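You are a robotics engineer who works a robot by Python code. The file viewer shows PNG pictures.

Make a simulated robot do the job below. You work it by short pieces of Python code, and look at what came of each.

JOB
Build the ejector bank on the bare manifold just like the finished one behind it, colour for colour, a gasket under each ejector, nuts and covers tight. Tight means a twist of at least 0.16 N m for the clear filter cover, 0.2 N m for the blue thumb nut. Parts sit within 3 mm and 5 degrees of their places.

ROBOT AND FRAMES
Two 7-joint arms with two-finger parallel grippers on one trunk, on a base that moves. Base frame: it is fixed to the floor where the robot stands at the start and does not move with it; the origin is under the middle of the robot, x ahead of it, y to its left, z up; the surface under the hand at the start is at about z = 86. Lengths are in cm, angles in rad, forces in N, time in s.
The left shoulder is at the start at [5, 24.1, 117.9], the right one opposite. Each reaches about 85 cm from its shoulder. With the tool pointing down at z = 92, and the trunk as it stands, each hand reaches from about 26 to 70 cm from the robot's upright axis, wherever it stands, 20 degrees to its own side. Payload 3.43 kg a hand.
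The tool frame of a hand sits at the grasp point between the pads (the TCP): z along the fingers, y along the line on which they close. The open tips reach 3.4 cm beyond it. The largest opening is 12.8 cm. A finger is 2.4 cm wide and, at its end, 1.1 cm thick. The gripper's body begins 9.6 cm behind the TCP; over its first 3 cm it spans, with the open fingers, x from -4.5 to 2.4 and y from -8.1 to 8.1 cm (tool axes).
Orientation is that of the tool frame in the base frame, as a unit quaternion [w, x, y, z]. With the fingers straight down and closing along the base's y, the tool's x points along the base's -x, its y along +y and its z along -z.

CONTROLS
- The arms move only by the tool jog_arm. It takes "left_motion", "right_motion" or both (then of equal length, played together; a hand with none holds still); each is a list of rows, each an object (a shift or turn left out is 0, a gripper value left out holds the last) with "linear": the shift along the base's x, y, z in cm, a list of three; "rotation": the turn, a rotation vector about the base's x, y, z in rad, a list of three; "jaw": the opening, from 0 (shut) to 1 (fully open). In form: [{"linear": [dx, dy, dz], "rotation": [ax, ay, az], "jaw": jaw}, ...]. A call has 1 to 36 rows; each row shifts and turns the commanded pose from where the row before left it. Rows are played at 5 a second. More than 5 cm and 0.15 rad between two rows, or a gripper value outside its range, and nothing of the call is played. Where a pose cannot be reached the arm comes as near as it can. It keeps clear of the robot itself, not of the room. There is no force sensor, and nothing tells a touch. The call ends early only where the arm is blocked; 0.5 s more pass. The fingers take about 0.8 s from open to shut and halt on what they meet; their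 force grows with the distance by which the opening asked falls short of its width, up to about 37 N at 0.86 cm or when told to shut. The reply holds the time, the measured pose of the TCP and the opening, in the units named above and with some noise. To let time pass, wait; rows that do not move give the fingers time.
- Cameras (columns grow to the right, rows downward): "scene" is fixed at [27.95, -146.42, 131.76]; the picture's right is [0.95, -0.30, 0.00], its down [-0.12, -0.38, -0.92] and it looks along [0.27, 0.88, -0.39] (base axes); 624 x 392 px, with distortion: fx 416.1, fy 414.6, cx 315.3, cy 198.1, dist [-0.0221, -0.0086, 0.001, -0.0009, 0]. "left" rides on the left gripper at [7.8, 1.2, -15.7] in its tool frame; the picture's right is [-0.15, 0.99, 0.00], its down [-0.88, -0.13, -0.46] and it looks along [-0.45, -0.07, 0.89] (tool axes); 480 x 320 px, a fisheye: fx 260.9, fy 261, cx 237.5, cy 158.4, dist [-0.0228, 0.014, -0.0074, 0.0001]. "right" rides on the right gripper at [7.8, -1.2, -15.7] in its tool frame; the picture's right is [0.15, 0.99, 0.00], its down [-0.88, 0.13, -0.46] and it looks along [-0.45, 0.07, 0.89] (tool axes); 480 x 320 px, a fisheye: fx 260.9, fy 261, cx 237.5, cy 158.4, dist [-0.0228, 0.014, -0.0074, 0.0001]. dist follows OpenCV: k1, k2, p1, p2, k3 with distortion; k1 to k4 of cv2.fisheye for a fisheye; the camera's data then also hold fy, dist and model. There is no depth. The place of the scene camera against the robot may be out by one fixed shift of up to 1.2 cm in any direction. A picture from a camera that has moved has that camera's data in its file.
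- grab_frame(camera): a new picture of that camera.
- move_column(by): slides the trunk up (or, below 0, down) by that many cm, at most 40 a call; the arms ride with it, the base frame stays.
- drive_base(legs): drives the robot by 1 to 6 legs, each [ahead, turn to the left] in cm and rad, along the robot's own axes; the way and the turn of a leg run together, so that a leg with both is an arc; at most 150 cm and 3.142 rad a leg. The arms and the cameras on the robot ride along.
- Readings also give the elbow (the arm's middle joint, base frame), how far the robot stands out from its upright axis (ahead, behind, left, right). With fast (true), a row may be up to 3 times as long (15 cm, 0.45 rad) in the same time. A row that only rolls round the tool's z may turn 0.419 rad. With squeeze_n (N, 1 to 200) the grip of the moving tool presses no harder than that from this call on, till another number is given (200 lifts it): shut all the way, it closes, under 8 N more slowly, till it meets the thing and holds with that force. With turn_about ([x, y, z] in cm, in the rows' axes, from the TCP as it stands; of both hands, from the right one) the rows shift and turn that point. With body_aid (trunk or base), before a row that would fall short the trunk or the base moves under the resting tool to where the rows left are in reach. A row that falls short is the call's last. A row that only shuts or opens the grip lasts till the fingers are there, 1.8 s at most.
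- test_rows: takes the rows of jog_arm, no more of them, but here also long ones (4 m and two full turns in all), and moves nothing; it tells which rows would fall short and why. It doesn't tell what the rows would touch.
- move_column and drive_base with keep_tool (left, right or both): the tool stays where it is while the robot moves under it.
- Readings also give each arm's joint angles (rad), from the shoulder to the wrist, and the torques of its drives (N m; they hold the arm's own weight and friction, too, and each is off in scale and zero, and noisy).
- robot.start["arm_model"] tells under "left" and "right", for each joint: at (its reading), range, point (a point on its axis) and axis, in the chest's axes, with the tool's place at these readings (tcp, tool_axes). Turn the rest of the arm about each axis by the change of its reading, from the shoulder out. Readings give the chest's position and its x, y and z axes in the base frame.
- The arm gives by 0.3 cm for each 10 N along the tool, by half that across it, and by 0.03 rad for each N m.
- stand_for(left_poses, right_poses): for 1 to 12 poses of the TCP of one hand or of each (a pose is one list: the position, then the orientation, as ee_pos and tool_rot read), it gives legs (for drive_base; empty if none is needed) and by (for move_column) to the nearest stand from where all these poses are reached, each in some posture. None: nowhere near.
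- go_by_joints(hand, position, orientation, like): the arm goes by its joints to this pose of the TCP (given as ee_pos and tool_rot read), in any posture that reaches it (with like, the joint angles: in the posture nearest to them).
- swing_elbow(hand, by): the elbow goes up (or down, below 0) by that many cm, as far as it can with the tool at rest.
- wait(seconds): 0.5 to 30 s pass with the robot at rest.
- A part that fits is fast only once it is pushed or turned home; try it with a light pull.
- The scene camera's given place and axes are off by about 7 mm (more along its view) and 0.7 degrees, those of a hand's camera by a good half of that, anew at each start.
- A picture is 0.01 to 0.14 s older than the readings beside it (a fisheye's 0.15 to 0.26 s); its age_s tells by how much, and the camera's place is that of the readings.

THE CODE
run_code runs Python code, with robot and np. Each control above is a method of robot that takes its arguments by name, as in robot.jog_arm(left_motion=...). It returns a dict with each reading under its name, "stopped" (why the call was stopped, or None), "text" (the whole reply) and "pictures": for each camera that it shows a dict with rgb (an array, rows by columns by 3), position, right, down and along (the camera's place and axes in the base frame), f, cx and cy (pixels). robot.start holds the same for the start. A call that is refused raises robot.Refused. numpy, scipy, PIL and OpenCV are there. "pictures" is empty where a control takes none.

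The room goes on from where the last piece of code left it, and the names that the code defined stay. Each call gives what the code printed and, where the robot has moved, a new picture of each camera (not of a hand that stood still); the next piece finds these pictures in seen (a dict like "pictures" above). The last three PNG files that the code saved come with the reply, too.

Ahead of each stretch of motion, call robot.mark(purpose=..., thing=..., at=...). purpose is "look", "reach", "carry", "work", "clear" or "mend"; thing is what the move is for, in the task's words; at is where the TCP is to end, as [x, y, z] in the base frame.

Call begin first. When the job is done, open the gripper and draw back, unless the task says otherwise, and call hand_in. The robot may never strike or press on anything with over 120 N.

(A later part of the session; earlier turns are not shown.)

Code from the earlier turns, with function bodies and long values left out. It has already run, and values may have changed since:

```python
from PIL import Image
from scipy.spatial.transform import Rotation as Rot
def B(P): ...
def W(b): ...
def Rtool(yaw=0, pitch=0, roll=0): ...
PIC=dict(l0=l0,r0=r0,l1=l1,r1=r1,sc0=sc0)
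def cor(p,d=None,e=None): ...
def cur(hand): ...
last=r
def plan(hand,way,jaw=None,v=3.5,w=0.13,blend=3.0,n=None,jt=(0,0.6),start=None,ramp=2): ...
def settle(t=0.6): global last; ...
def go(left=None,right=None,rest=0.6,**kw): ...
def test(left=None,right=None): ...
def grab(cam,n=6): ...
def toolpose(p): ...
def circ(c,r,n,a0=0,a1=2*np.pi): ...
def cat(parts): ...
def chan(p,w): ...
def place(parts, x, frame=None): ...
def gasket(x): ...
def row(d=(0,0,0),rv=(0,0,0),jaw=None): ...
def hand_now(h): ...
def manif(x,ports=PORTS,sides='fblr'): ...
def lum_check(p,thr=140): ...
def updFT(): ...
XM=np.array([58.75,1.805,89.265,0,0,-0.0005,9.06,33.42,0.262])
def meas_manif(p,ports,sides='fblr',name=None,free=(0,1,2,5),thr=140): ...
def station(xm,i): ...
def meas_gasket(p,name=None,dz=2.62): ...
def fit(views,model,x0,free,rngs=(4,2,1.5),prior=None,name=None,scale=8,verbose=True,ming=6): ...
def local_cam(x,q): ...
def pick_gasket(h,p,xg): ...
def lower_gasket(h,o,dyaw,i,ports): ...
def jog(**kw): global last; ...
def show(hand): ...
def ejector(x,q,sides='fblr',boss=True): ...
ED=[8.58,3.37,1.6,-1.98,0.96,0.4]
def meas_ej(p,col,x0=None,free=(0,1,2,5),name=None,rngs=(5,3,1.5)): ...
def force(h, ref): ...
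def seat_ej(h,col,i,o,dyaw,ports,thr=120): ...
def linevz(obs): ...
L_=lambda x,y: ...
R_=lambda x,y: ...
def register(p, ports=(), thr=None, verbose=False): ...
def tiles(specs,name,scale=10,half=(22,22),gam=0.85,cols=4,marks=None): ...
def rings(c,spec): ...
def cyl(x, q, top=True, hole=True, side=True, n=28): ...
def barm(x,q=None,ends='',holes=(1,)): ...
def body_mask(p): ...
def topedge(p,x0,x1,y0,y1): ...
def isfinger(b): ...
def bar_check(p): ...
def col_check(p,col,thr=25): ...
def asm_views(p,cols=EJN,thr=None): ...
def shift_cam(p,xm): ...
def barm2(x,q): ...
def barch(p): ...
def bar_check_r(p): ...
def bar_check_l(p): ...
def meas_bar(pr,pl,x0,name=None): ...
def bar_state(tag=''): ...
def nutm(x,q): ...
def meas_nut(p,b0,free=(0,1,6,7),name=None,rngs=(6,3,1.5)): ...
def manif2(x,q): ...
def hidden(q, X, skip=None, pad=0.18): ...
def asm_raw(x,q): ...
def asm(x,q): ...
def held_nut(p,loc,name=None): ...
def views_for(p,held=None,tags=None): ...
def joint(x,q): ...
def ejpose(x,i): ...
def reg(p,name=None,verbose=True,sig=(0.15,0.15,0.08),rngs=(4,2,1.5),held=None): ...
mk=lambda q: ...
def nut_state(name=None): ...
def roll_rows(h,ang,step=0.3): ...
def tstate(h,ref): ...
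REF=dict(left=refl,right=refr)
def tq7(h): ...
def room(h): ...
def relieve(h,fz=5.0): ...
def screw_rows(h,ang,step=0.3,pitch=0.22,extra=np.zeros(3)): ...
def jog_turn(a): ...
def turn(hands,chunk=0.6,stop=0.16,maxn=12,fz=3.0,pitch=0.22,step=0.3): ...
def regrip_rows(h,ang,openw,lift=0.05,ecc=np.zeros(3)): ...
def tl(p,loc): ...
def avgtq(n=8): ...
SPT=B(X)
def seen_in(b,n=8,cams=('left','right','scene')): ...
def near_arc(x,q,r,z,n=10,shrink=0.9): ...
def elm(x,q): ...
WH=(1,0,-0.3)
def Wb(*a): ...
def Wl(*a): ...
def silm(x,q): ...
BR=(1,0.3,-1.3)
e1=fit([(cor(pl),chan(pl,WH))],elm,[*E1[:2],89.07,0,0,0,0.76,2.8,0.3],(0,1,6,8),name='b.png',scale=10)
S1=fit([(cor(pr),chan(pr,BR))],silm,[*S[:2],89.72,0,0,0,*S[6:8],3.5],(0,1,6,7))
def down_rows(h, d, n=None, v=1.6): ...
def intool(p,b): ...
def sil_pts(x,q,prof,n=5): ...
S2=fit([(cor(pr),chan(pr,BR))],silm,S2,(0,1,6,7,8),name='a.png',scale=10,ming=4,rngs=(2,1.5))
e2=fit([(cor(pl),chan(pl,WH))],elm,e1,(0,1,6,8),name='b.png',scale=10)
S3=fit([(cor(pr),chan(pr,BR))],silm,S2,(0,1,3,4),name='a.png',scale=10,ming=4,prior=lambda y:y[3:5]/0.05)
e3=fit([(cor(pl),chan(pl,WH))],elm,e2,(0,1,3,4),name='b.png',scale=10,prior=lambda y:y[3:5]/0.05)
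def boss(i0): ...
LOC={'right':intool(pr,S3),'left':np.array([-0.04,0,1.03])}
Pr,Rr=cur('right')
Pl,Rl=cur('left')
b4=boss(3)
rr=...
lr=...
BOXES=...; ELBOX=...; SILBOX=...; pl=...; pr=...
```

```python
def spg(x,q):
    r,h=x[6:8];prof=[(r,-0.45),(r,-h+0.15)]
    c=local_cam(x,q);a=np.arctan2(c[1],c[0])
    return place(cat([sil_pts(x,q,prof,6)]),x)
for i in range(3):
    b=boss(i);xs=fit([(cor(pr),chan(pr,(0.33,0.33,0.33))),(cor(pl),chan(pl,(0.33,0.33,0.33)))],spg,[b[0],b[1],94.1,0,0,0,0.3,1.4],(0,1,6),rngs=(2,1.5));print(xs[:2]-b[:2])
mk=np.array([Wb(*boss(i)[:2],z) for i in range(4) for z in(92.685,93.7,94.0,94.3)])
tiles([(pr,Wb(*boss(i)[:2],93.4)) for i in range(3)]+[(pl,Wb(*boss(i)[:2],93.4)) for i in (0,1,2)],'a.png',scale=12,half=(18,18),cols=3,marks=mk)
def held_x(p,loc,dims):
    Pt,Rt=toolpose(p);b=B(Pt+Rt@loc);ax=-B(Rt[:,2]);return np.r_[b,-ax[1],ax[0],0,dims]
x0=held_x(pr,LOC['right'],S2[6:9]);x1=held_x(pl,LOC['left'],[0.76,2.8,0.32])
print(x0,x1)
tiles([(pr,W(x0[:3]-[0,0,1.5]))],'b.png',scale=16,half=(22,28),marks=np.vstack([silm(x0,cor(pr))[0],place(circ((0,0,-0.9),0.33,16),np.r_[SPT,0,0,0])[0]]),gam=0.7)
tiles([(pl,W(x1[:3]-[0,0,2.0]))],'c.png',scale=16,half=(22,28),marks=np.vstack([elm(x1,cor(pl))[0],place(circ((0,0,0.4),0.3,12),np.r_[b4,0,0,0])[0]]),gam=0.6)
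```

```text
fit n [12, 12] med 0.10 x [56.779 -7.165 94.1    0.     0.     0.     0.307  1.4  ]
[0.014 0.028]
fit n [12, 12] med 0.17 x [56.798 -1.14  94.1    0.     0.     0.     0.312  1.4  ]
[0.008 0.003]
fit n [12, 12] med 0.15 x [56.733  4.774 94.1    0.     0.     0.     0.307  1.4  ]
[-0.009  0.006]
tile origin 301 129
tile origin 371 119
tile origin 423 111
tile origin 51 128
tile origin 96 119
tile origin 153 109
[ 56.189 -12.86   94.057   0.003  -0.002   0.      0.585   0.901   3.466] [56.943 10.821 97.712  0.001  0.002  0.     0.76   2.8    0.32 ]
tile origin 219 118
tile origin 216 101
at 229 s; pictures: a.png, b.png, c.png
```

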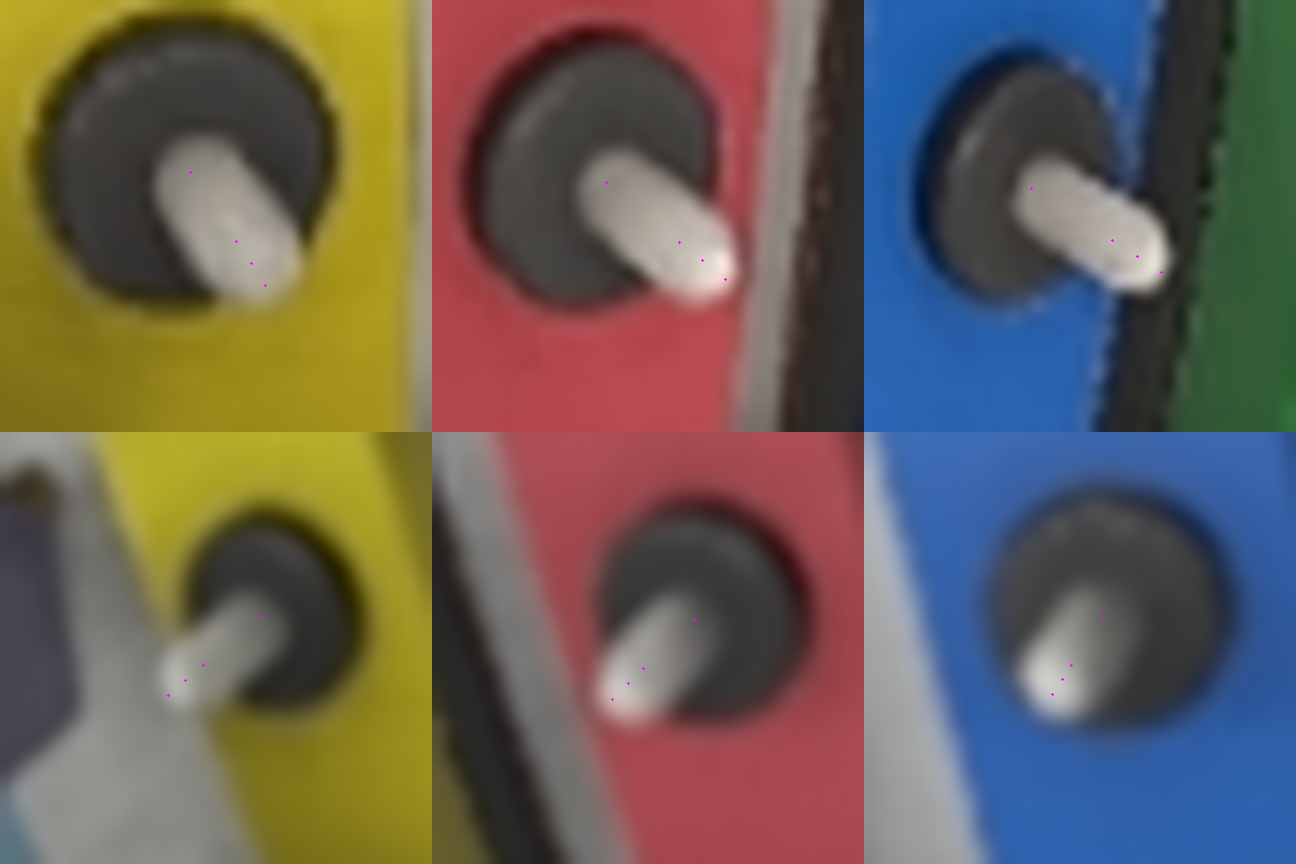

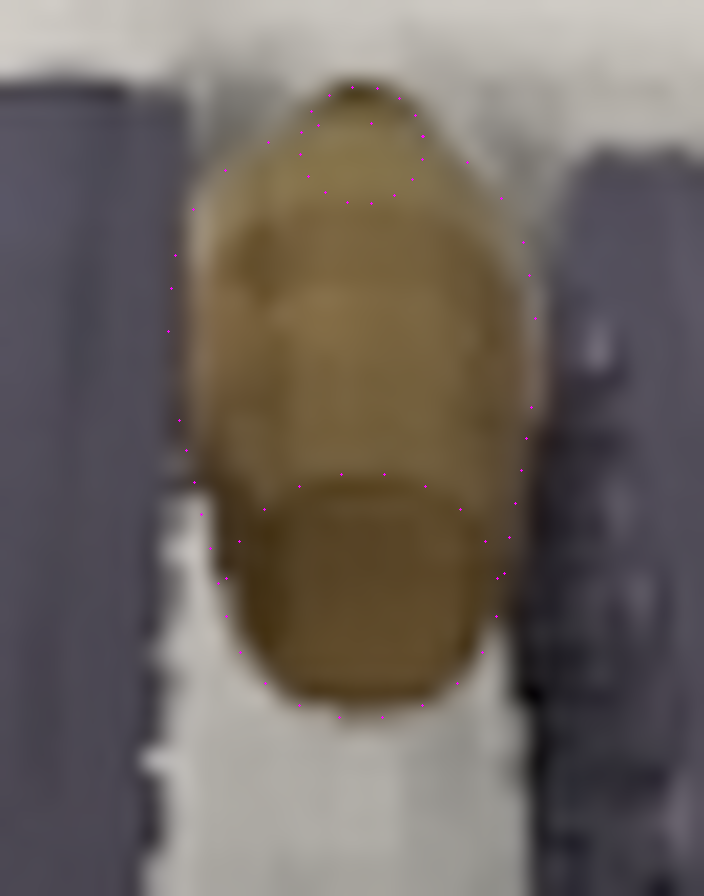

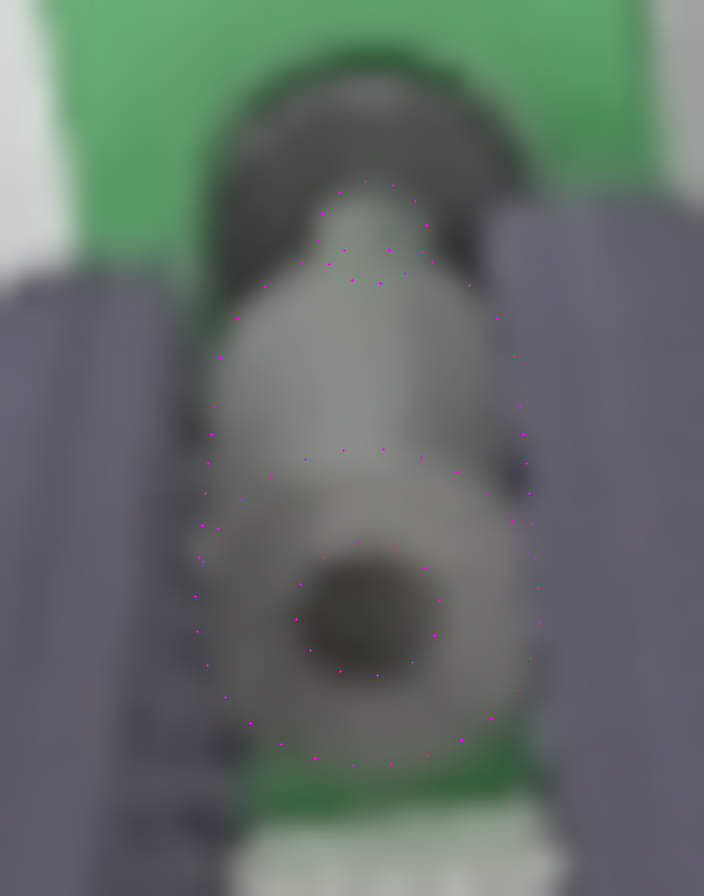

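```python
LOC['left']=np.array([-0.075,0,1.03]);HGT={'right':3.47,'left':2.8};HB={'right':SILBOX,'left':ELBOX}
TGT={'right':np.array([55.93,-12.71,89.265]),'left':np.r_[b4[:2],92.685]}
def bottom(h,name=None,n=8):
    p=grab(h,n);reg(p,held=HB[h],verbose=False,name=name);Pt,Rt=toolpose(p);bb=B(Pt+Rt@(LOC[h]+[0,0,HGT[h]]))
    print(h,'bottom',bb.round(3),'to go',(TGT[h]-bb).round(3),'tilt',B(Rt[:,2])[:2].round(3),'F',force(h,REF[h]),'w',last[h+'_width']);return p,TGT[h]-bb
go(left=[row((-0.08,0.04,-0.2)),row((-0.05,0.03,-0.2))],right=[row((-0.17,0.08,-0.1)),row((-0.15,0.05,-0.05))])
pr,dr=bottom('right');pl,dl=bottom('left')
```

```text
left B [56.63 10.91 98.39] rot [0.002 0.    0.002] w 1.41 | err [-0.25  0.07  0.19] [-0.    -0.001 -0.004] chest [ 24.77 -14.25 117.38] 
    q [ 1.83  0.89 -1.7   2.18  1.75 -1.54  1.09] tq [10.44, -1.08, 4.74, -1.23, -0.01, -0.01, 0.03] t 229.9
right B [ 55.76 -12.85  94.19] rot [ 0.004 -0.001 -0.3  ] w 1.72 | err [ 0.13 -0.05 -0.21] [0.007 0.001 0.002] chest [ 24.77 -14.25 117.38] 
    q [ 1.61  0.4  -1.59  2.16 -1.55  1.55 -0.89] tq [10.31, 0.34, 5.26, -0.36, -0.04, -0.03, 0.04] t 229.9
  tool moved by reg [-0.007 -0.02   0.014]
right bottom [ 55.934 -12.784  90.562] to go [-0.004  0.074 -1.297] tilt [0.002 0.003] F (array([-0.7,  0.7,  0.2]), array([-0.17, -0.14,  0.01])) w 1.72
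  tool moved by reg [0.121 0.009 0.126]
left bottom [56.827 10.904 94.583] to go [-0.011 -0.034 -1.898] tilt [-0.003  0.003] F (array([-0.4,  0. ,  0.3]), array([-0.01, -0.07, -0.01])) w 1.41
at 230 s; pictures: scene, left
```

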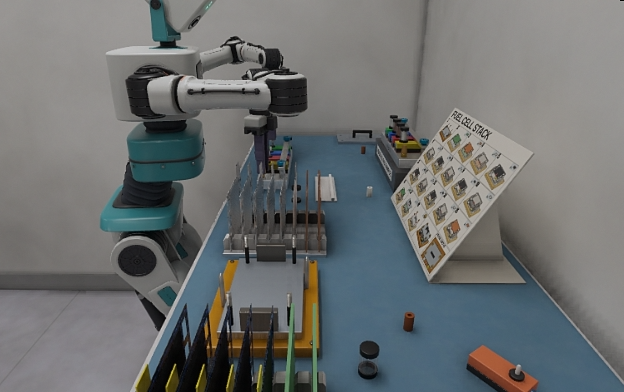

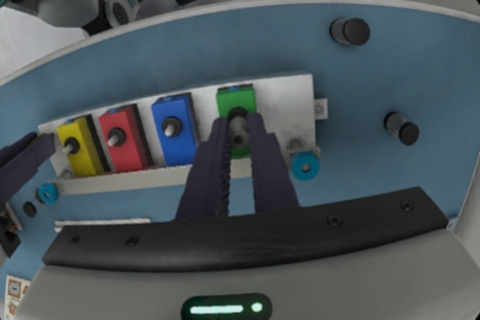

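```python
go(left=[row((0.02,-0.03,-0.4)),row((0.02,0,-0.4))],right=[row((0,0.1,-0.3)),row((0,0.02,-0.4))],rest=0.5)
pr,dr=bottom('right');pl,dl=bottom('left')
```

```text
left B [56.67 10.77 97.36] rot [ 0.004 -0.001  0.002] w 1.41 | err [-0.25 -0.05 -0.04] [ 0.002 -0.002 -0.004] chest [ 24.77 -14.26 117.38] 
    q [ 1.81  0.89 -1.72  2.19  1.72 -1.52  1.1 ] tq [10.67, -0.79, 4.98, -1.29, -0.14, 0.15, 0.03] t 231.4
right B [ 55.81 -12.7   93.45] rot [ 0.    -0.002 -0.3  ] w 1.72 | err [ 0.18 -0.02 -0.25] [0.003 0.001 0.002] chest [ 24.77 -14.26 117.38] 
    q [ 1.59  0.39 -1.6   2.15 -1.57  1.54 -0.89] tq [10.31, -0.89, 5.82, -0.16, -0.06, -0.61, 0.05] t 231.4
  tool moved by reg [-0.046 -0.054  0.084]
right bottom [ 55.96  -12.662  89.821] to go [-0.03  -0.048 -0.556] tilt [0.002 0.   ] F (array([ 0.9, -2.1,  0.1]), array([-0.06,  0.03,  0.02])) w 1.72
  tool moved by reg [ 0.042  0.023 -0.004]
left bottom [56.84  10.817 93.558] to go [-0.024  0.053 -0.873] tilt [0.002 0.004] F (array([-0.7,  0. ,  0.2]), array([ 0.08,  0.04, -0.01])) w 1.41
at 231 s; pictures: scene, right, left
```

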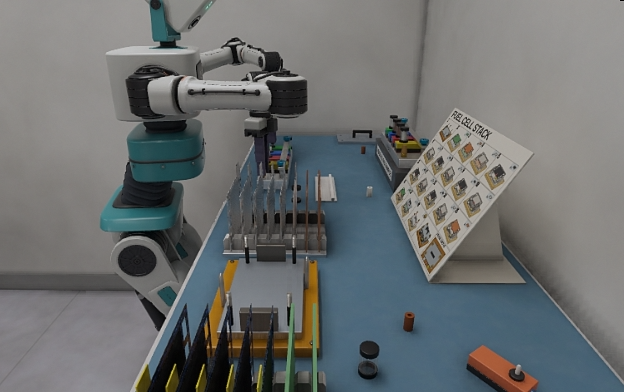

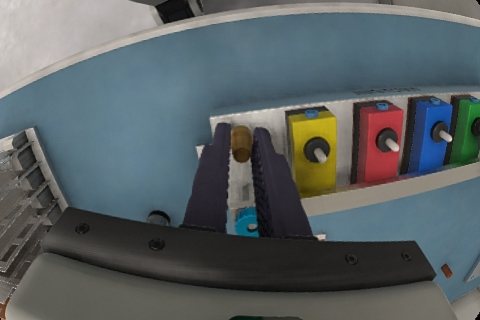

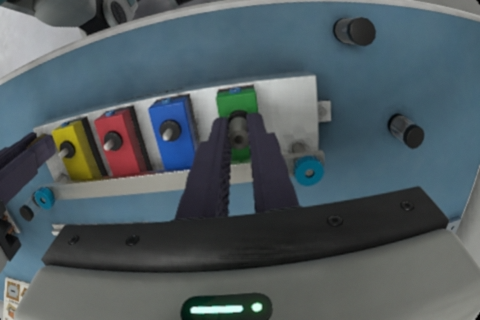

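```python
robot.mark(purpose='work',thing='press silencer and white filter element home',at=Wl(55.93,-12.71,92.9))
go(left=[row((0,0.03,-0.5)),row((0,0,-0.5))],right=[row((0,0,-0.35)),row((0,0,-0.3))],rest=0.5)
pr,dr=bottom('right');pl,dl=bottom('left')
def heldtile(h,p,model,dims):
    x=held_x(p,LOC[h],dims);return x,model(x,cor(p))[0]
def look_held(specs,name='a.png',gam=0.65):
    ims=[]
    for h,p,model,dims in specs:
        x,M=heldtile(h,p,model,dims);tiles([(p,W(x[:3]-[0,0,1.6]))],'tmp.png',scale=14,half=(24,30),marks=M,gam=gam);ims.append(np.array(Image.open('tmp.png')))
    import os;os.remove('tmp.png');Image.fromarray(np.hstack(ims)).save(name)
look_held([('right',pr,silm,S2[6:9]),('left',pl,elm,[0.76,2.8,0.32])])
```

```text
left B [56.62 10.87 96.46] rot [ 0.005 -0.003  0.002] w 1.41 | err [-0.3   0.02  0.06] [ 0.002 -0.004 -0.004] chest [ 24.74 -14.28 117.38] 
    q [ 1.8   0.89 -1.72  2.19  1.7  -1.51  1.1 ] tq [9.83, -0.44, 4.2, -0.64, 0.1, 0.19, 0.03] t 232.5
right B [ 55.8  -12.69  93.01] rot [ 0.    -0.002 -0.3  ] w 1.72 | err [ 0.16 -0.   -0.04] [0.003 0.001 0.002] chest [ 24.74 -14.28 117.38] 
    q [ 1.58  0.39 -1.61  2.15 -1.58  1.54 -0.89] tq [9.35, -1.07, 5.05, -0.2, -0.25, -0.95, 0.05] t 232.5
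  tool moved by reg [-0.081  0.003 -0.022]
right bottom [ 55.977 -12.662  89.363] to go [-0.047 -0.048 -0.098] tilt [ 0.003 -0.002] F (array([ 0.9, -3.3,  4.2]), array([-0.15,  0.09,  0.02])) w 1.72
  tool moved by reg [0.036 0.017 0.129]
left bottom [56.843 10.825 92.812] to go [-0.027  0.045 -0.127] tilt [0.005 0.006] F (array([0.9, 0.1, 2.7]), array([ 0.2 ,  0.22, -0.01])) w 1.41
tile origin 217 115
tile origin 214 101
at 233 s; pictures: scene, right, left, a.png
```

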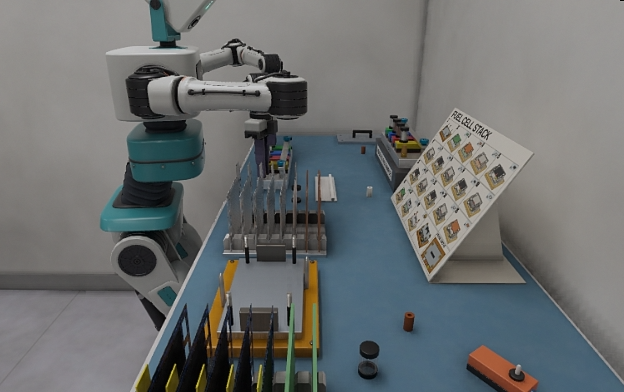

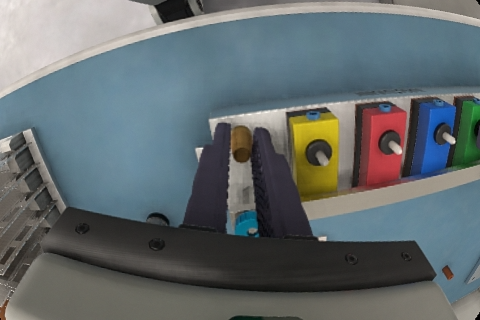

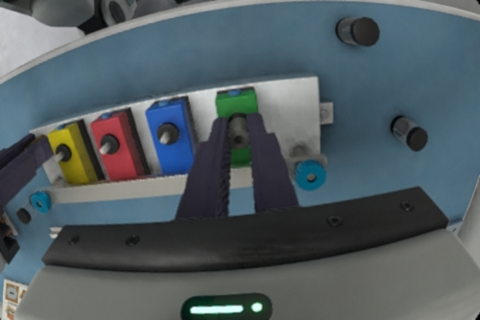

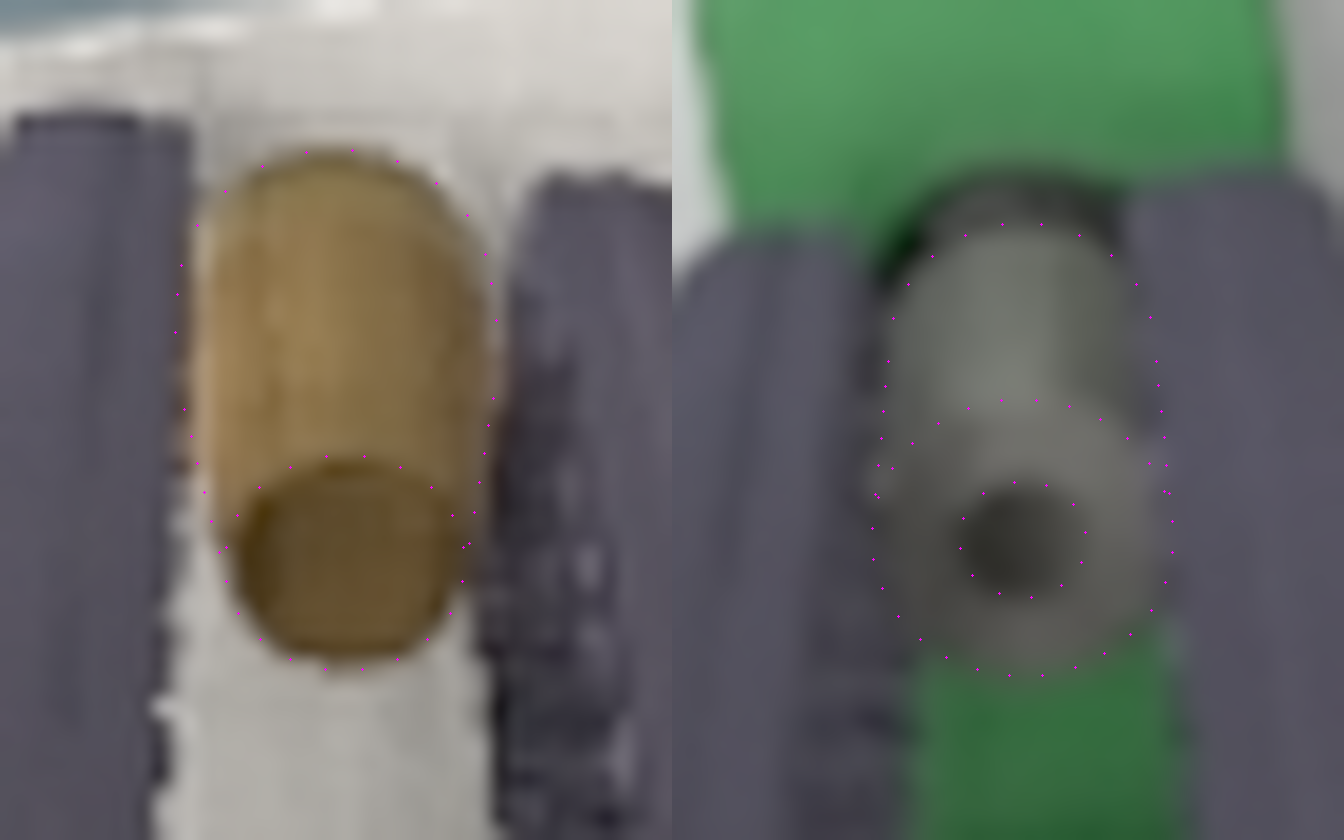

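```python
go(left=[row((0.02,0,-0.3)),row((0.02,0,-0.35))],right=[row((-0.02,-0.03,-0.3)),row((0,-0.02,-0.3))],rest=0.5)
pr,dr=bottom('right');pl,dl=bottom('left')
look_held([('right',pr,silm,S2[6:9]),('left',pl,elm,[0.76,2.8,0.32])])
```

```text
left B [56.62 10.85 96.45] rot [ 0.007 -0.003  0.002] w 1.41 | err [-0.34  0.    0.7 ] [ 0.004 -0.004 -0.004] chest [ 24.58 -14.34 117.36] 
    q [ 1.79  0.88 -1.72  2.18  1.69 -1.51  1.1 ] tq [5.39, -1.12, 0.43, -0.83, -0.51, 0.97, -0.02] t 233.7
right B [ 55.83 -12.67  92.83] rot [ 0.003 -0.01  -0.304] w 1.72 | err [0.22 0.07 0.38] [ 0.005 -0.007 -0.001] chest [ 24.58 -14.34 117.36] 
    q [ 1.58  0.39 -1.62  2.15 -1.59  1.53 -0.89] tq [7.61, -0.65, 2.99, -0.04, 0.02, -0.68, 0.03] t 233.7
  tool moved by reg [ 0.043 -0.065 -0.021]
right bottom [ 55.981 -12.682  89.11 ] to go [-0.051 -0.028  0.155] tilt [0.007 0.002] F (array([ 1. , -1.7, 10.2]), array([-0.19, -0.02, -0.  ])) w 1.72
  tool moved by reg [0.033 0.02  0.134]
left bottom [56.847 10.817 92.807] to go [-0.031  0.053 -0.122] tilt [0.005 0.007] F (array([-3. ,  1.7, 19.6]), array([0.22, 0.21, 0.04])) w 1.41
tile origin 217 115
tile origin 214 101
at 234 s; pictures: scene, a.png
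```

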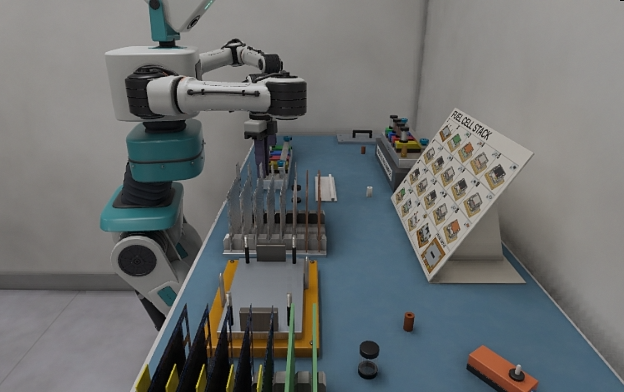

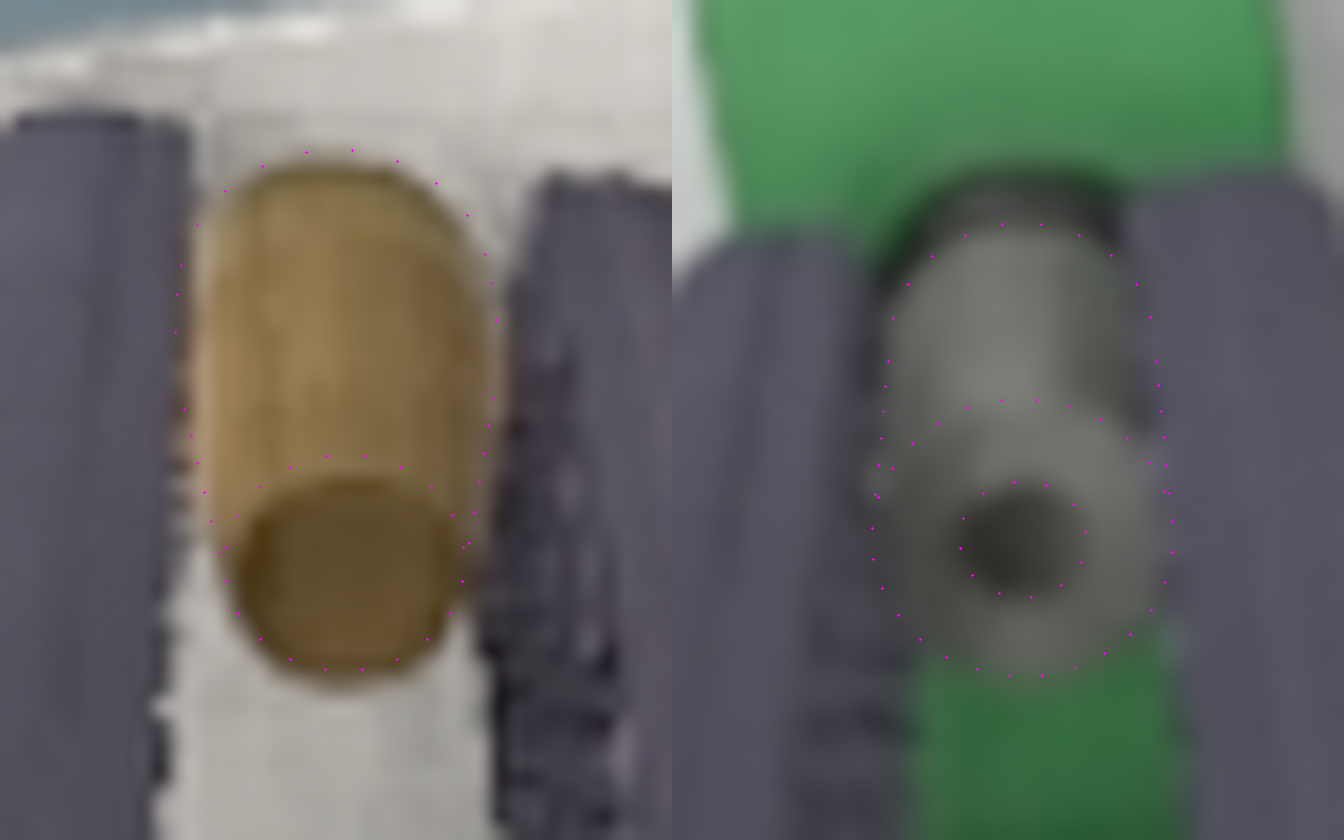

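```python
z0={h:cur(h)[0][2] for h in('left','right')}
go(left=[row((0,0,0.55)),row((0,0,0.45))],right=[row((0,0,0.4)),row((0,0,0.35))],rest=0.5)
pr,dr=bottom('right');pl,dl=bottom('left')
print({h:cur(h)[0][2]-z0[h] for h in z0})
look_held([('right',pr,silm,S2[6:9]),('left',pl,elm,[0.76,2.8,0.32])])
```

```text
left B [56.71 10.84 96.78] rot [ 0.002 -0.002  0.002] w 1.41 | err [-0.25 -0.    0.03] [ 0.    -0.003 -0.004] chest [ 24.68 -14.15 117.57] 
    q [ 1.79  0.89 -1.72  2.19  1.7  -1.51  1.1 ] tq [9.85, -0.4, 4.61, -0.69, -0.23, -0.03, 0.05] t 235.0
right B [ 55.7  -12.65  93.2 ] rot [ 0.003 -0.004 -0.3  ] w 1.72 | err [ 0.09  0.08 -0.  ] [ 0.005 -0.001  0.002] chest [ 24.68 -14.15 117.57] 
    q [ 1.59  0.39 -1.62  2.15 -1.58  1.53 -0.89] tq [10.63, 0.08, 5.28, -0.06, 0.01, -0.09, 0.04] t 235.0
  tool moved by reg [ 0.036 -0.051 -0.457]
right bottom [ 55.995 -12.662  89.107] to go [-0.065 -0.048  0.158] tilt [0.004 0.002] F (array([ 0.2,  0.6, -0.1]), array([-0.19, -0.01,  0.01])) w 1.72
  tool moved by reg [0.023 0.096 0.   ]
left bottom [56.84  10.904 93.011] to go [-0.024 -0.034 -0.326] tilt [0.003 0.002] F (array([ 0.8, -0.5,  1.8]), array([-0.  ,  0.39, -0.03])) w 1.41
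{'left': np.float64(0.3299999999999983), 'right': np.float64(0.37000000000000455)}
tile origin 217 115
tile origin 214 101
at 235 s; pictures: scene, right, a.png
```

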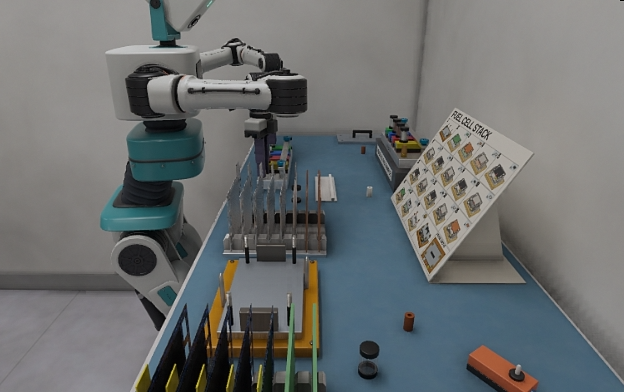

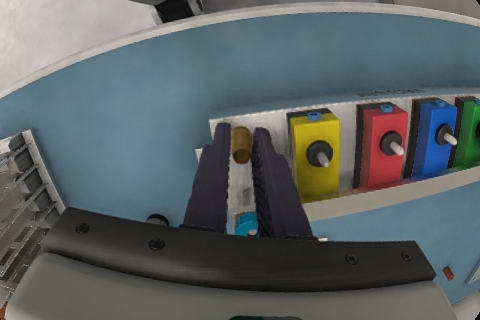

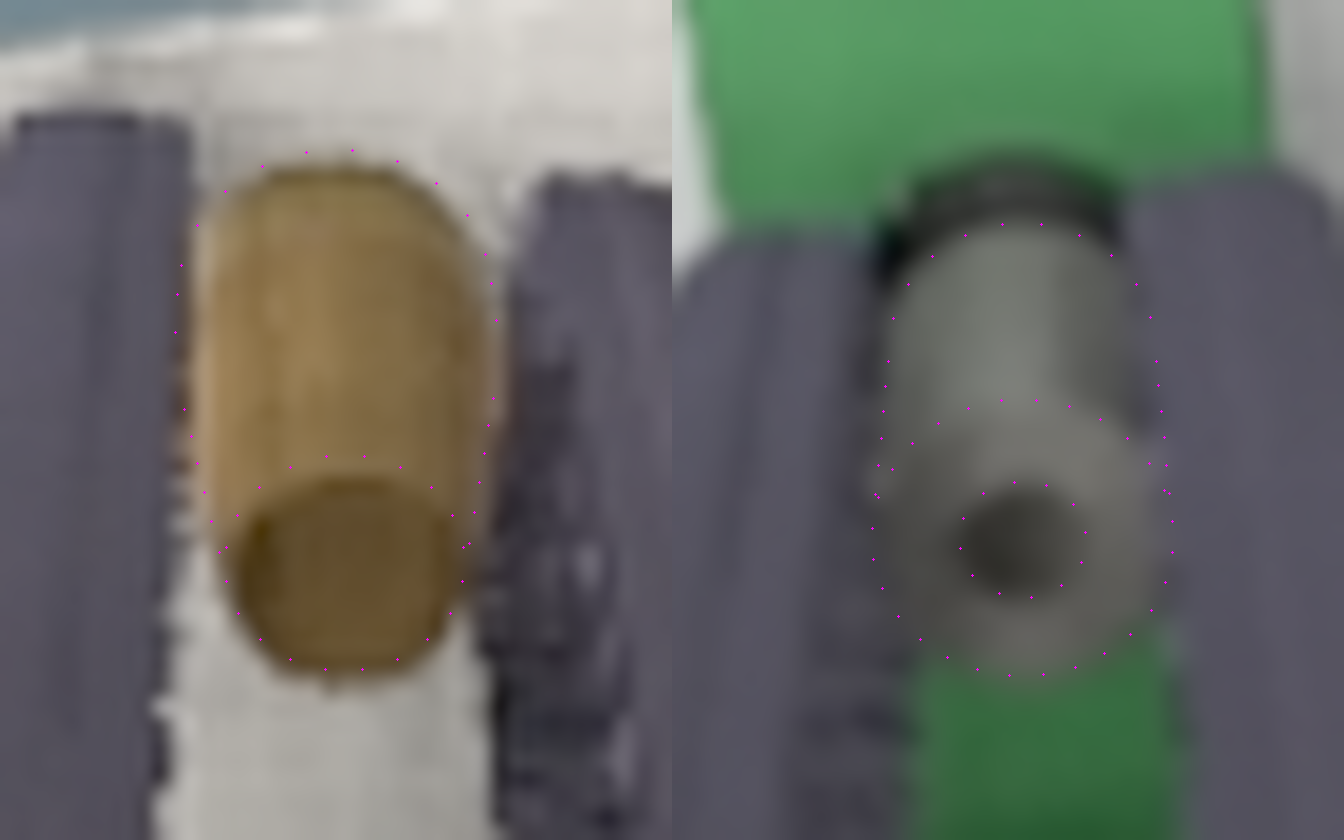

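```python
LOC['right']=LOC['right']-[0,0,0.23]
go(left=[row((0,0,0.3))],right=[row((0,0,0.25))],rest=0.5)
pr,dr=bottom('right');pl,dl=bottom('left')
look_held([('right',pr,silm,S2[6:9]),('left',pl,elm,[0.76,2.8,0.32])])
```

```text
left B [56.66 10.81 97.04] rot [ 0.    -0.002  0.   ] w 1.41 | err [-0.3  -0.04 -0.01] [-0.002 -0.003 -0.006] chest [ 24.68 -14.15 117.54] 
    q [ 1.8   0.89 -1.72  2.18  1.71 -1.52  1.1 ] tq [11.24, -0.51, 5.42, -1.79, -0.69, 0.13, 0.02] t 236.2
right B [ 55.76 -12.73  93.33] rot [ 0.003 -0.004 -0.302] w 1.72 | err [ 0.15  0.   -0.12] [ 0.005 -0.001  0.001] chest [ 24.68 -14.15 117.54] 
    q [ 1.6   0.39 -1.61  2.15 -1.57  1.53 -0.89] tq [10.04, 0.01, 5.31, -0.18, -0.06, -0.1, 0.05] t 236.2
  tool moved by reg [ 0.045 -0.033  0.042]
right bottom [ 55.968 -12.659  89.951] to go [-0.038 -0.051 -0.686] tilt [ 0.001 -0.001] F (array([-0. ,  0.3,  0.5]), array([-0.14, -0.  ,  0.02])) w 1.72
  tool moved by reg [ 0.08  -0.013  0.057]
left bottom [56.866 10.882 93.305] to go [-0.05  -0.012 -0.62 ] tilt [-0.001  0.003] F (array([-2.2, -0.9, -0.5]), array([0.03, 0.16, 0.  ])) w 1.41
tile origin 217 116
tile origin 214 101
at 236 s; pictures: scene, a.png
```

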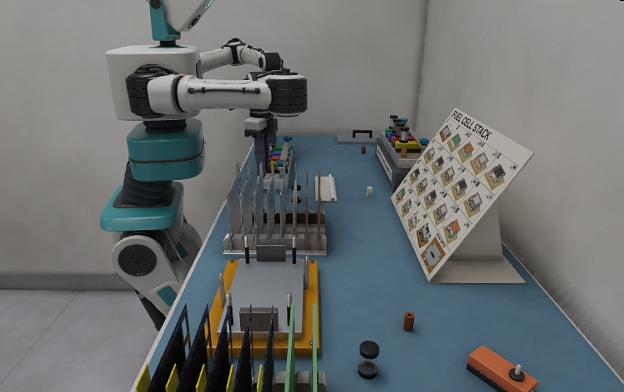

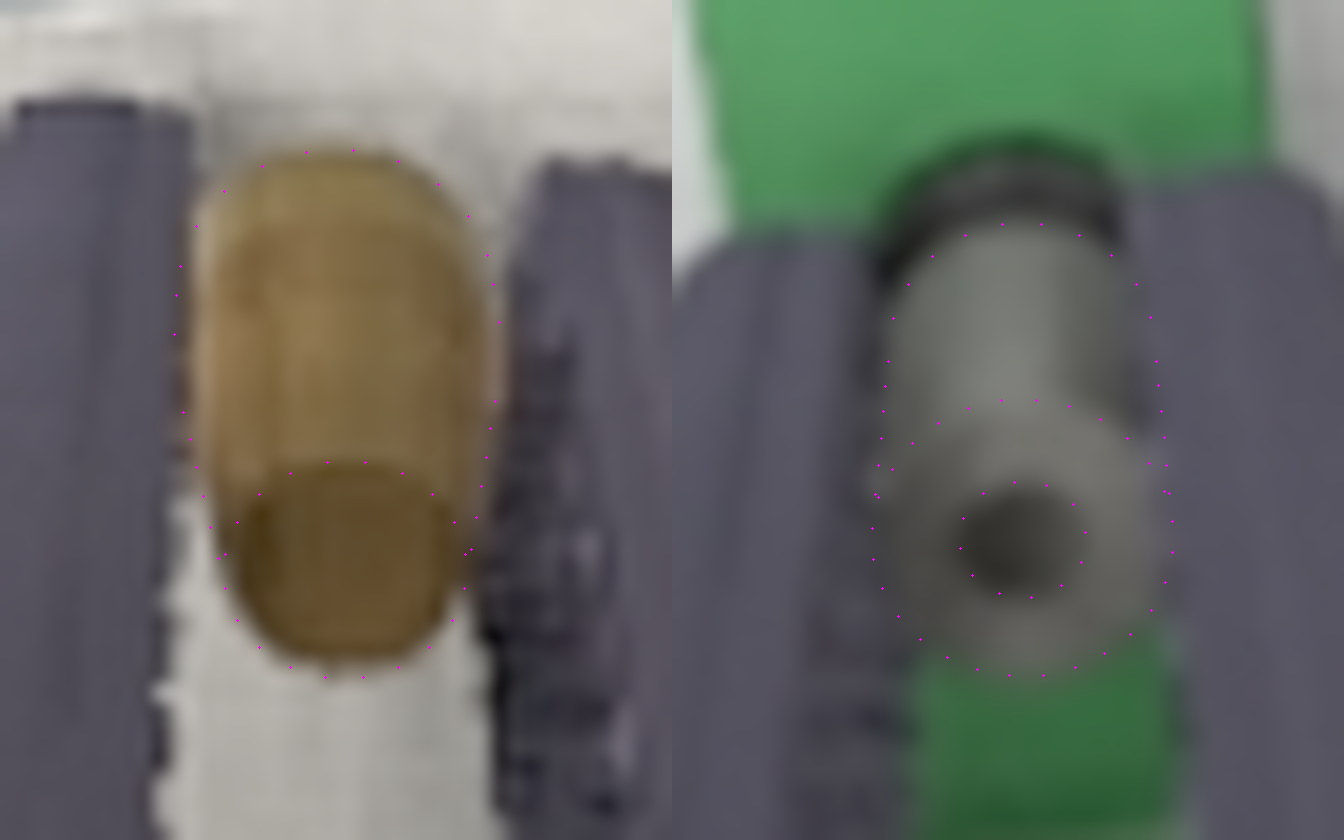

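```python
robot.mark(purpose='work',thing='press silencer and white filter element home again',at=Wl(55.93,-12.71,92.8))
lr=[row((0,0,0),jaw=0),row((-0.02,0,0.6)),row((0,0,0.6)),row(),row((0,0,-0.7)),row((0,0,-0.7)),row((0,0,-0.45))]
rr=[row((0,0,0),jaw=0),row((-0.02,-0.03,0.25)),row((0,0,0.25)),row(),row((0,0,-0.4)),row((0,0,-0.4)),row((0,0,-0.35))]
go(left=lr,right=rr,squeeze_n=200,rest=0.7)
pr,dr=bottom('right');pl,dl=bottom('left');PIC['r39']=pr;PIC['l26']=pl
look_held([('right',pr,silm,S2[6:9]),('left',pl,elm,[0.76,2.8,0.32])])
```

```text
left B [56.72 10.77 96.7 ] rot [0.004 0.003 0.   ] w 1.35 | err [-0.22 -0.07  0.3 ] [ 0.001  0.002 -0.006] chest [ 24.67 -14.16 117.55] 
    q [ 1.78  0.89 -1.72  2.18  1.69 -1.52  1.1 ] tq [9.7, -0.27, 4.21, -1.27, -0.58, 0.32, 0.05] t 238.6
right B [ 55.73 -12.75  92.73] rot [ 0.001 -0.008 -0.302] w 1.69 | err [ 0.14  0.01 -0.07] [ 0.003 -0.005  0.001] chest [ 24.67 -14.16 117.55] 
    q [ 1.59  0.39 -1.62  2.15 -1.59  1.52 -0.89] tq [8.66, -0.69, 3.84, 1.03, 0.69, -0.15, 0.07] t 238.6
  tool moved by reg [ 0.024 -0.011 -0.018]
right bottom [ 55.971 -12.694  89.365] to go [-0.041 -0.016 -0.1  ] tilt [ 0.006 -0.001] F (array([3.6, 1.4, 4.1]), array([-0.17,  0.14,  0.04])) w 1.69
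  tool moved by reg [ 0.065  0.012 -0.059]
left bottom [56.853 10.885 92.796] to go [-0.037 -0.015 -0.111] tilt [-0.002  0.004] F (array([-1.4, -0.4,  4.4]), array([ 0.14,  0.33, -0.03])) w 1.35
tile origin 217 116
tile origin 214 101
at 239 s; pictures: scene, right, left, a.png
```

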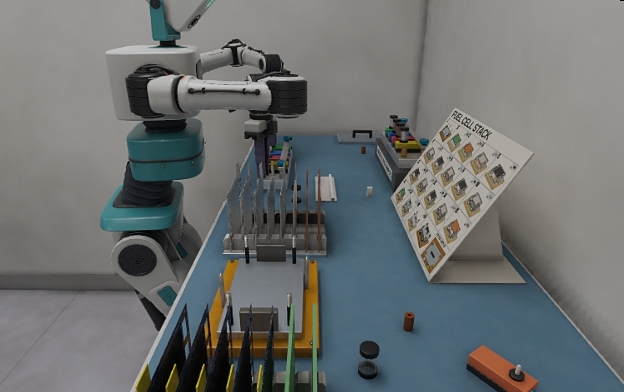

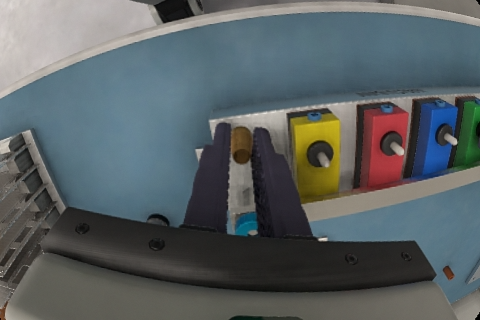

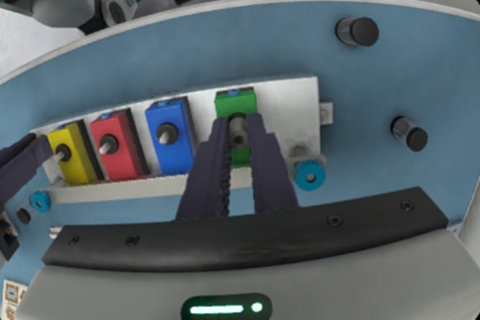

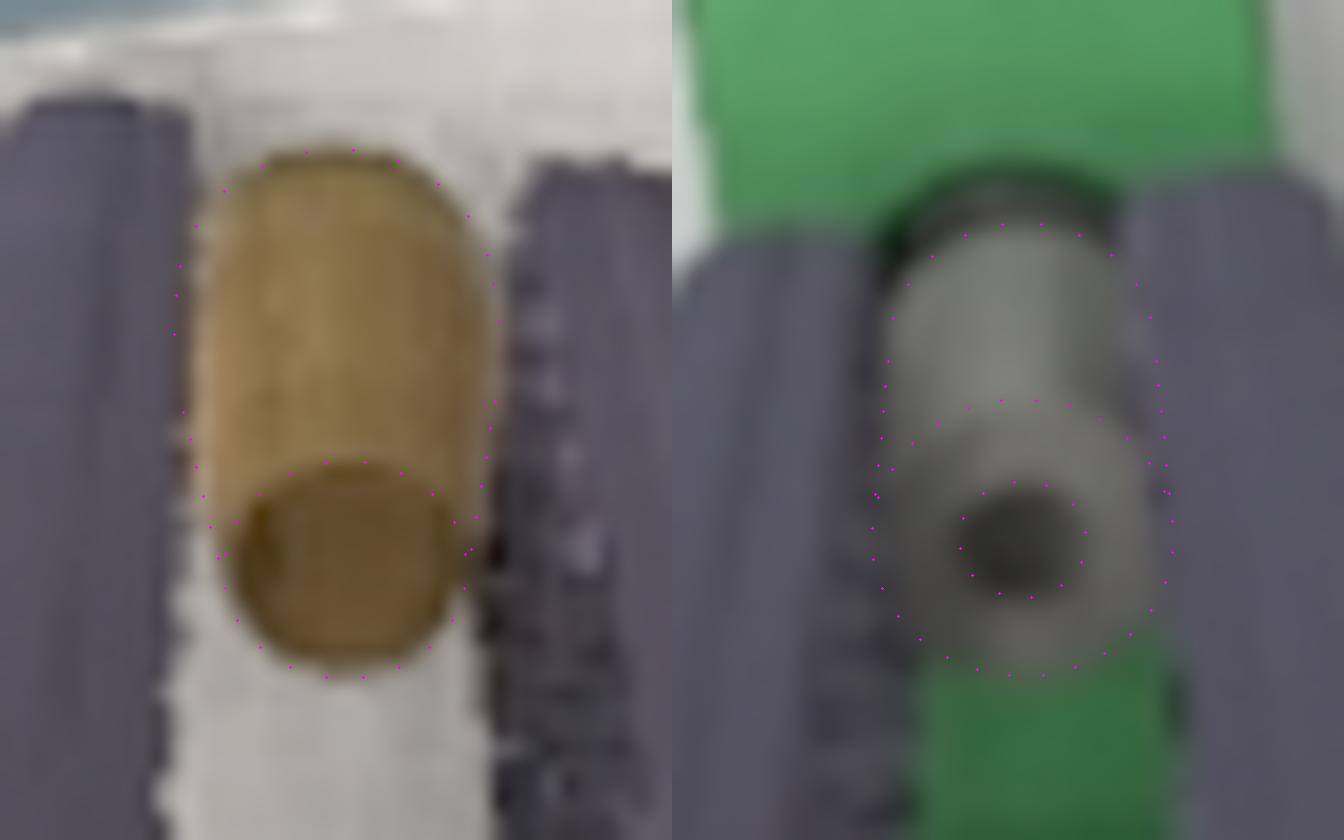

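```python
go(left=[row((0.02,0,-0.55)),row((0.02,0,-0.55))],right=[row((0,0,-0.45)),row((0,0,-0.45))],rest=0.7)
pr,dr=bottom('right');pl,dl=bottom('left');PIC['r40']=pr;PIC['l27']=pl
look_held([('right',pr,silm,S2[6:9]),('left',pl,elm,[0.76,2.8,0.32])])
```

```text
left B [56.69 10.74 96.69] rot [ 0.007 -0.007  0.   ] w 1.35 | err [-0.29 -0.1   1.39] [ 0.005 -0.008 -0.006] chest [ 24.4  -14.43 117.53] 
    q [ 1.78  0.89 -1.71  2.18  1.68 -1.51  1.1 ] tq [2.25, -1.66, -2.16, 0.04, -0.32, 1.05, 0.04] t 240.2
right B [ 55.76 -12.73  92.7 ] rot [ 0.004 -0.016 -0.304] w 1.69 | err [0.17 0.03 0.8 ] [ 0.005 -0.013 -0.001] chest [ 24.4  -14.43 117.53] 
    q [ 1.58  0.39 -1.63  2.15 -1.61  1.52 -0.88] tq [4.55, -1.13, -0.16, 0.45, 0.43, -0.71, 0.02] t 240.2
  tool moved by reg [-0.014 -0.013 -0.012]
right bottom [ 55.954 -12.689  89.232] to go [-0.024 -0.021  0.033] tilt [0.014 0.002] F (array([ 2.7, -1.4, 20.6]), array([-0.15,  0.04, -0.01])) w 1.69
  tool moved by reg [ 0.061  0.101 -0.036]
left bottom [56.86  10.872 92.78 ] to go [-0.044 -0.002 -0.095] tilt [0.006 0.006] F (array([-1.8,  3. , 29.2]), array([ 0.05,  0.38, -0.02])) w 1.35
tile origin 217 116
tile origin 214 101
at 240 s; pictures: scene, a.png
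```

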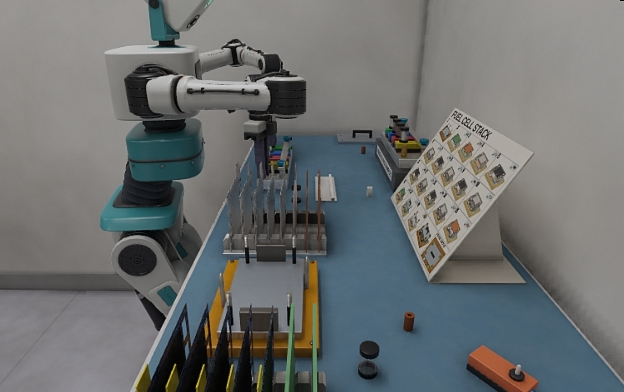

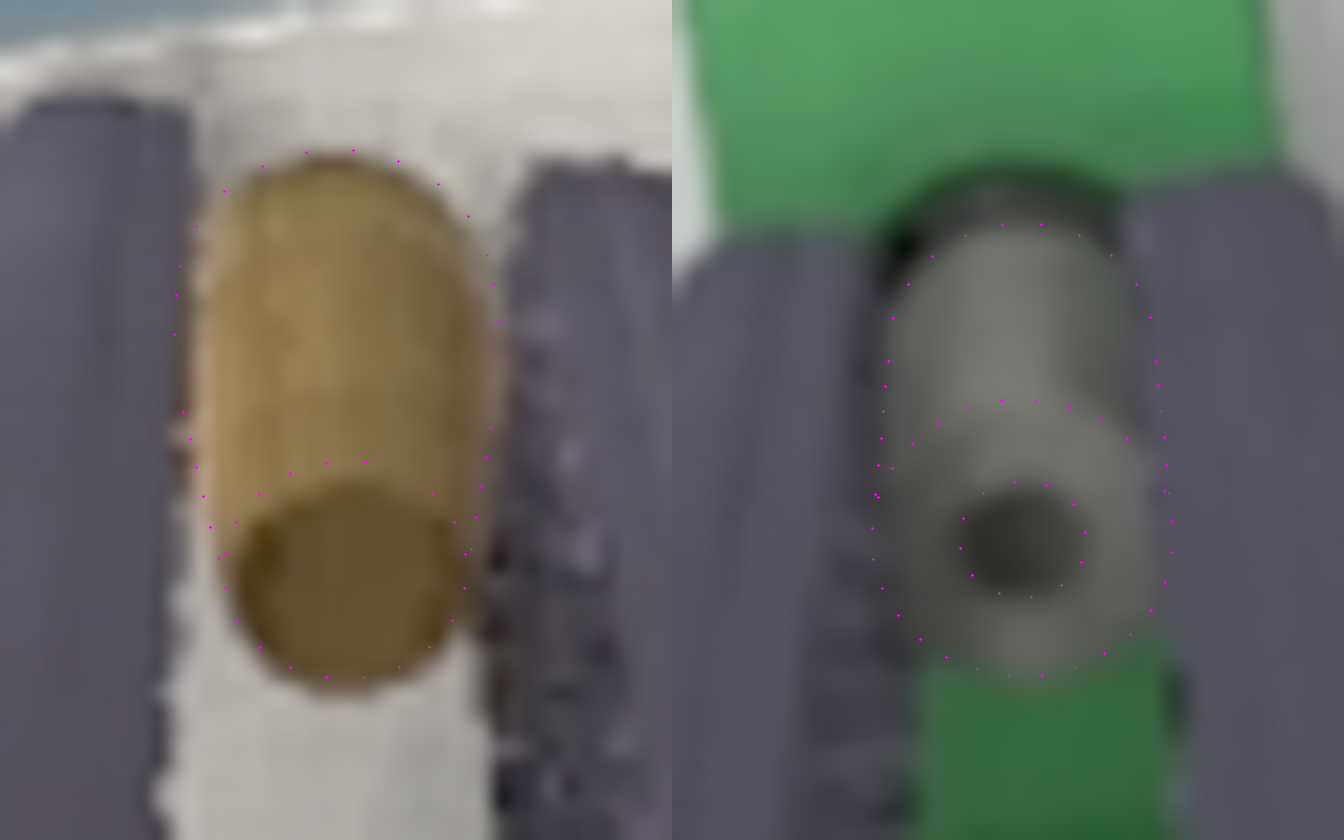

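```python
b=np.array([90.4,24.2,88.0]);ks=seen_in(b)
tiles([(PIC[k],W(b)) for k in ks],'a.png',scale=8,half=(22,22))
b=np.array([85.5,-77.5,88.0]);ks2=seen_in(b)
tiles([(PIC[k],W(b)) for k in ks2],'b.png',scale=8,half=(22,22))
```

```text
[(22.6, 'l9'), (34.9, 'l2'), (37.7, 'l21'), (39.9, 'l16'), (40.2, 'l17'), (40.5, 'l19'), (42.6, 'l6'), (52.5, 'r12')]
tile origin 355 111
tile origin 146 184
tile origin 436 45
tile origin 0 89
tile origin 3 131
tile origin 10 150
tile origin 436 186
tile origin 436 232
[(30.0, 'r28'), (58.6, 'r1'), (65.4, 'r2'), (71.2, 'sc0'), (78.5, 'r38')]
tile origin 18 171
tile origin 23 102
tile origin 35 77
Traceback (most recent call last):
  File "code121", line 4, in <module>
    tiles([(PIC[k],W(b)) for k in ks2],'b.png',scale=8,half=(22,22))
    ~~~~~^^^^^^^^^^^^^^^^^^^^^^^^^^^^^^^^^^^^^^^^^^^^^^^^^^^^^^^^^^^
  File "code63", line 16, in tiles
    im=cv2.resize(p['f32'][y0:y0+2*half[1],x0:x0+2*half[0]],None,fx=scale,fy=scale,interpolation=cv2.INTER_LANCZOS4)
                  ~^^^^^^^
KeyError: 'f32'
at 240 s; pictures: a.png
```

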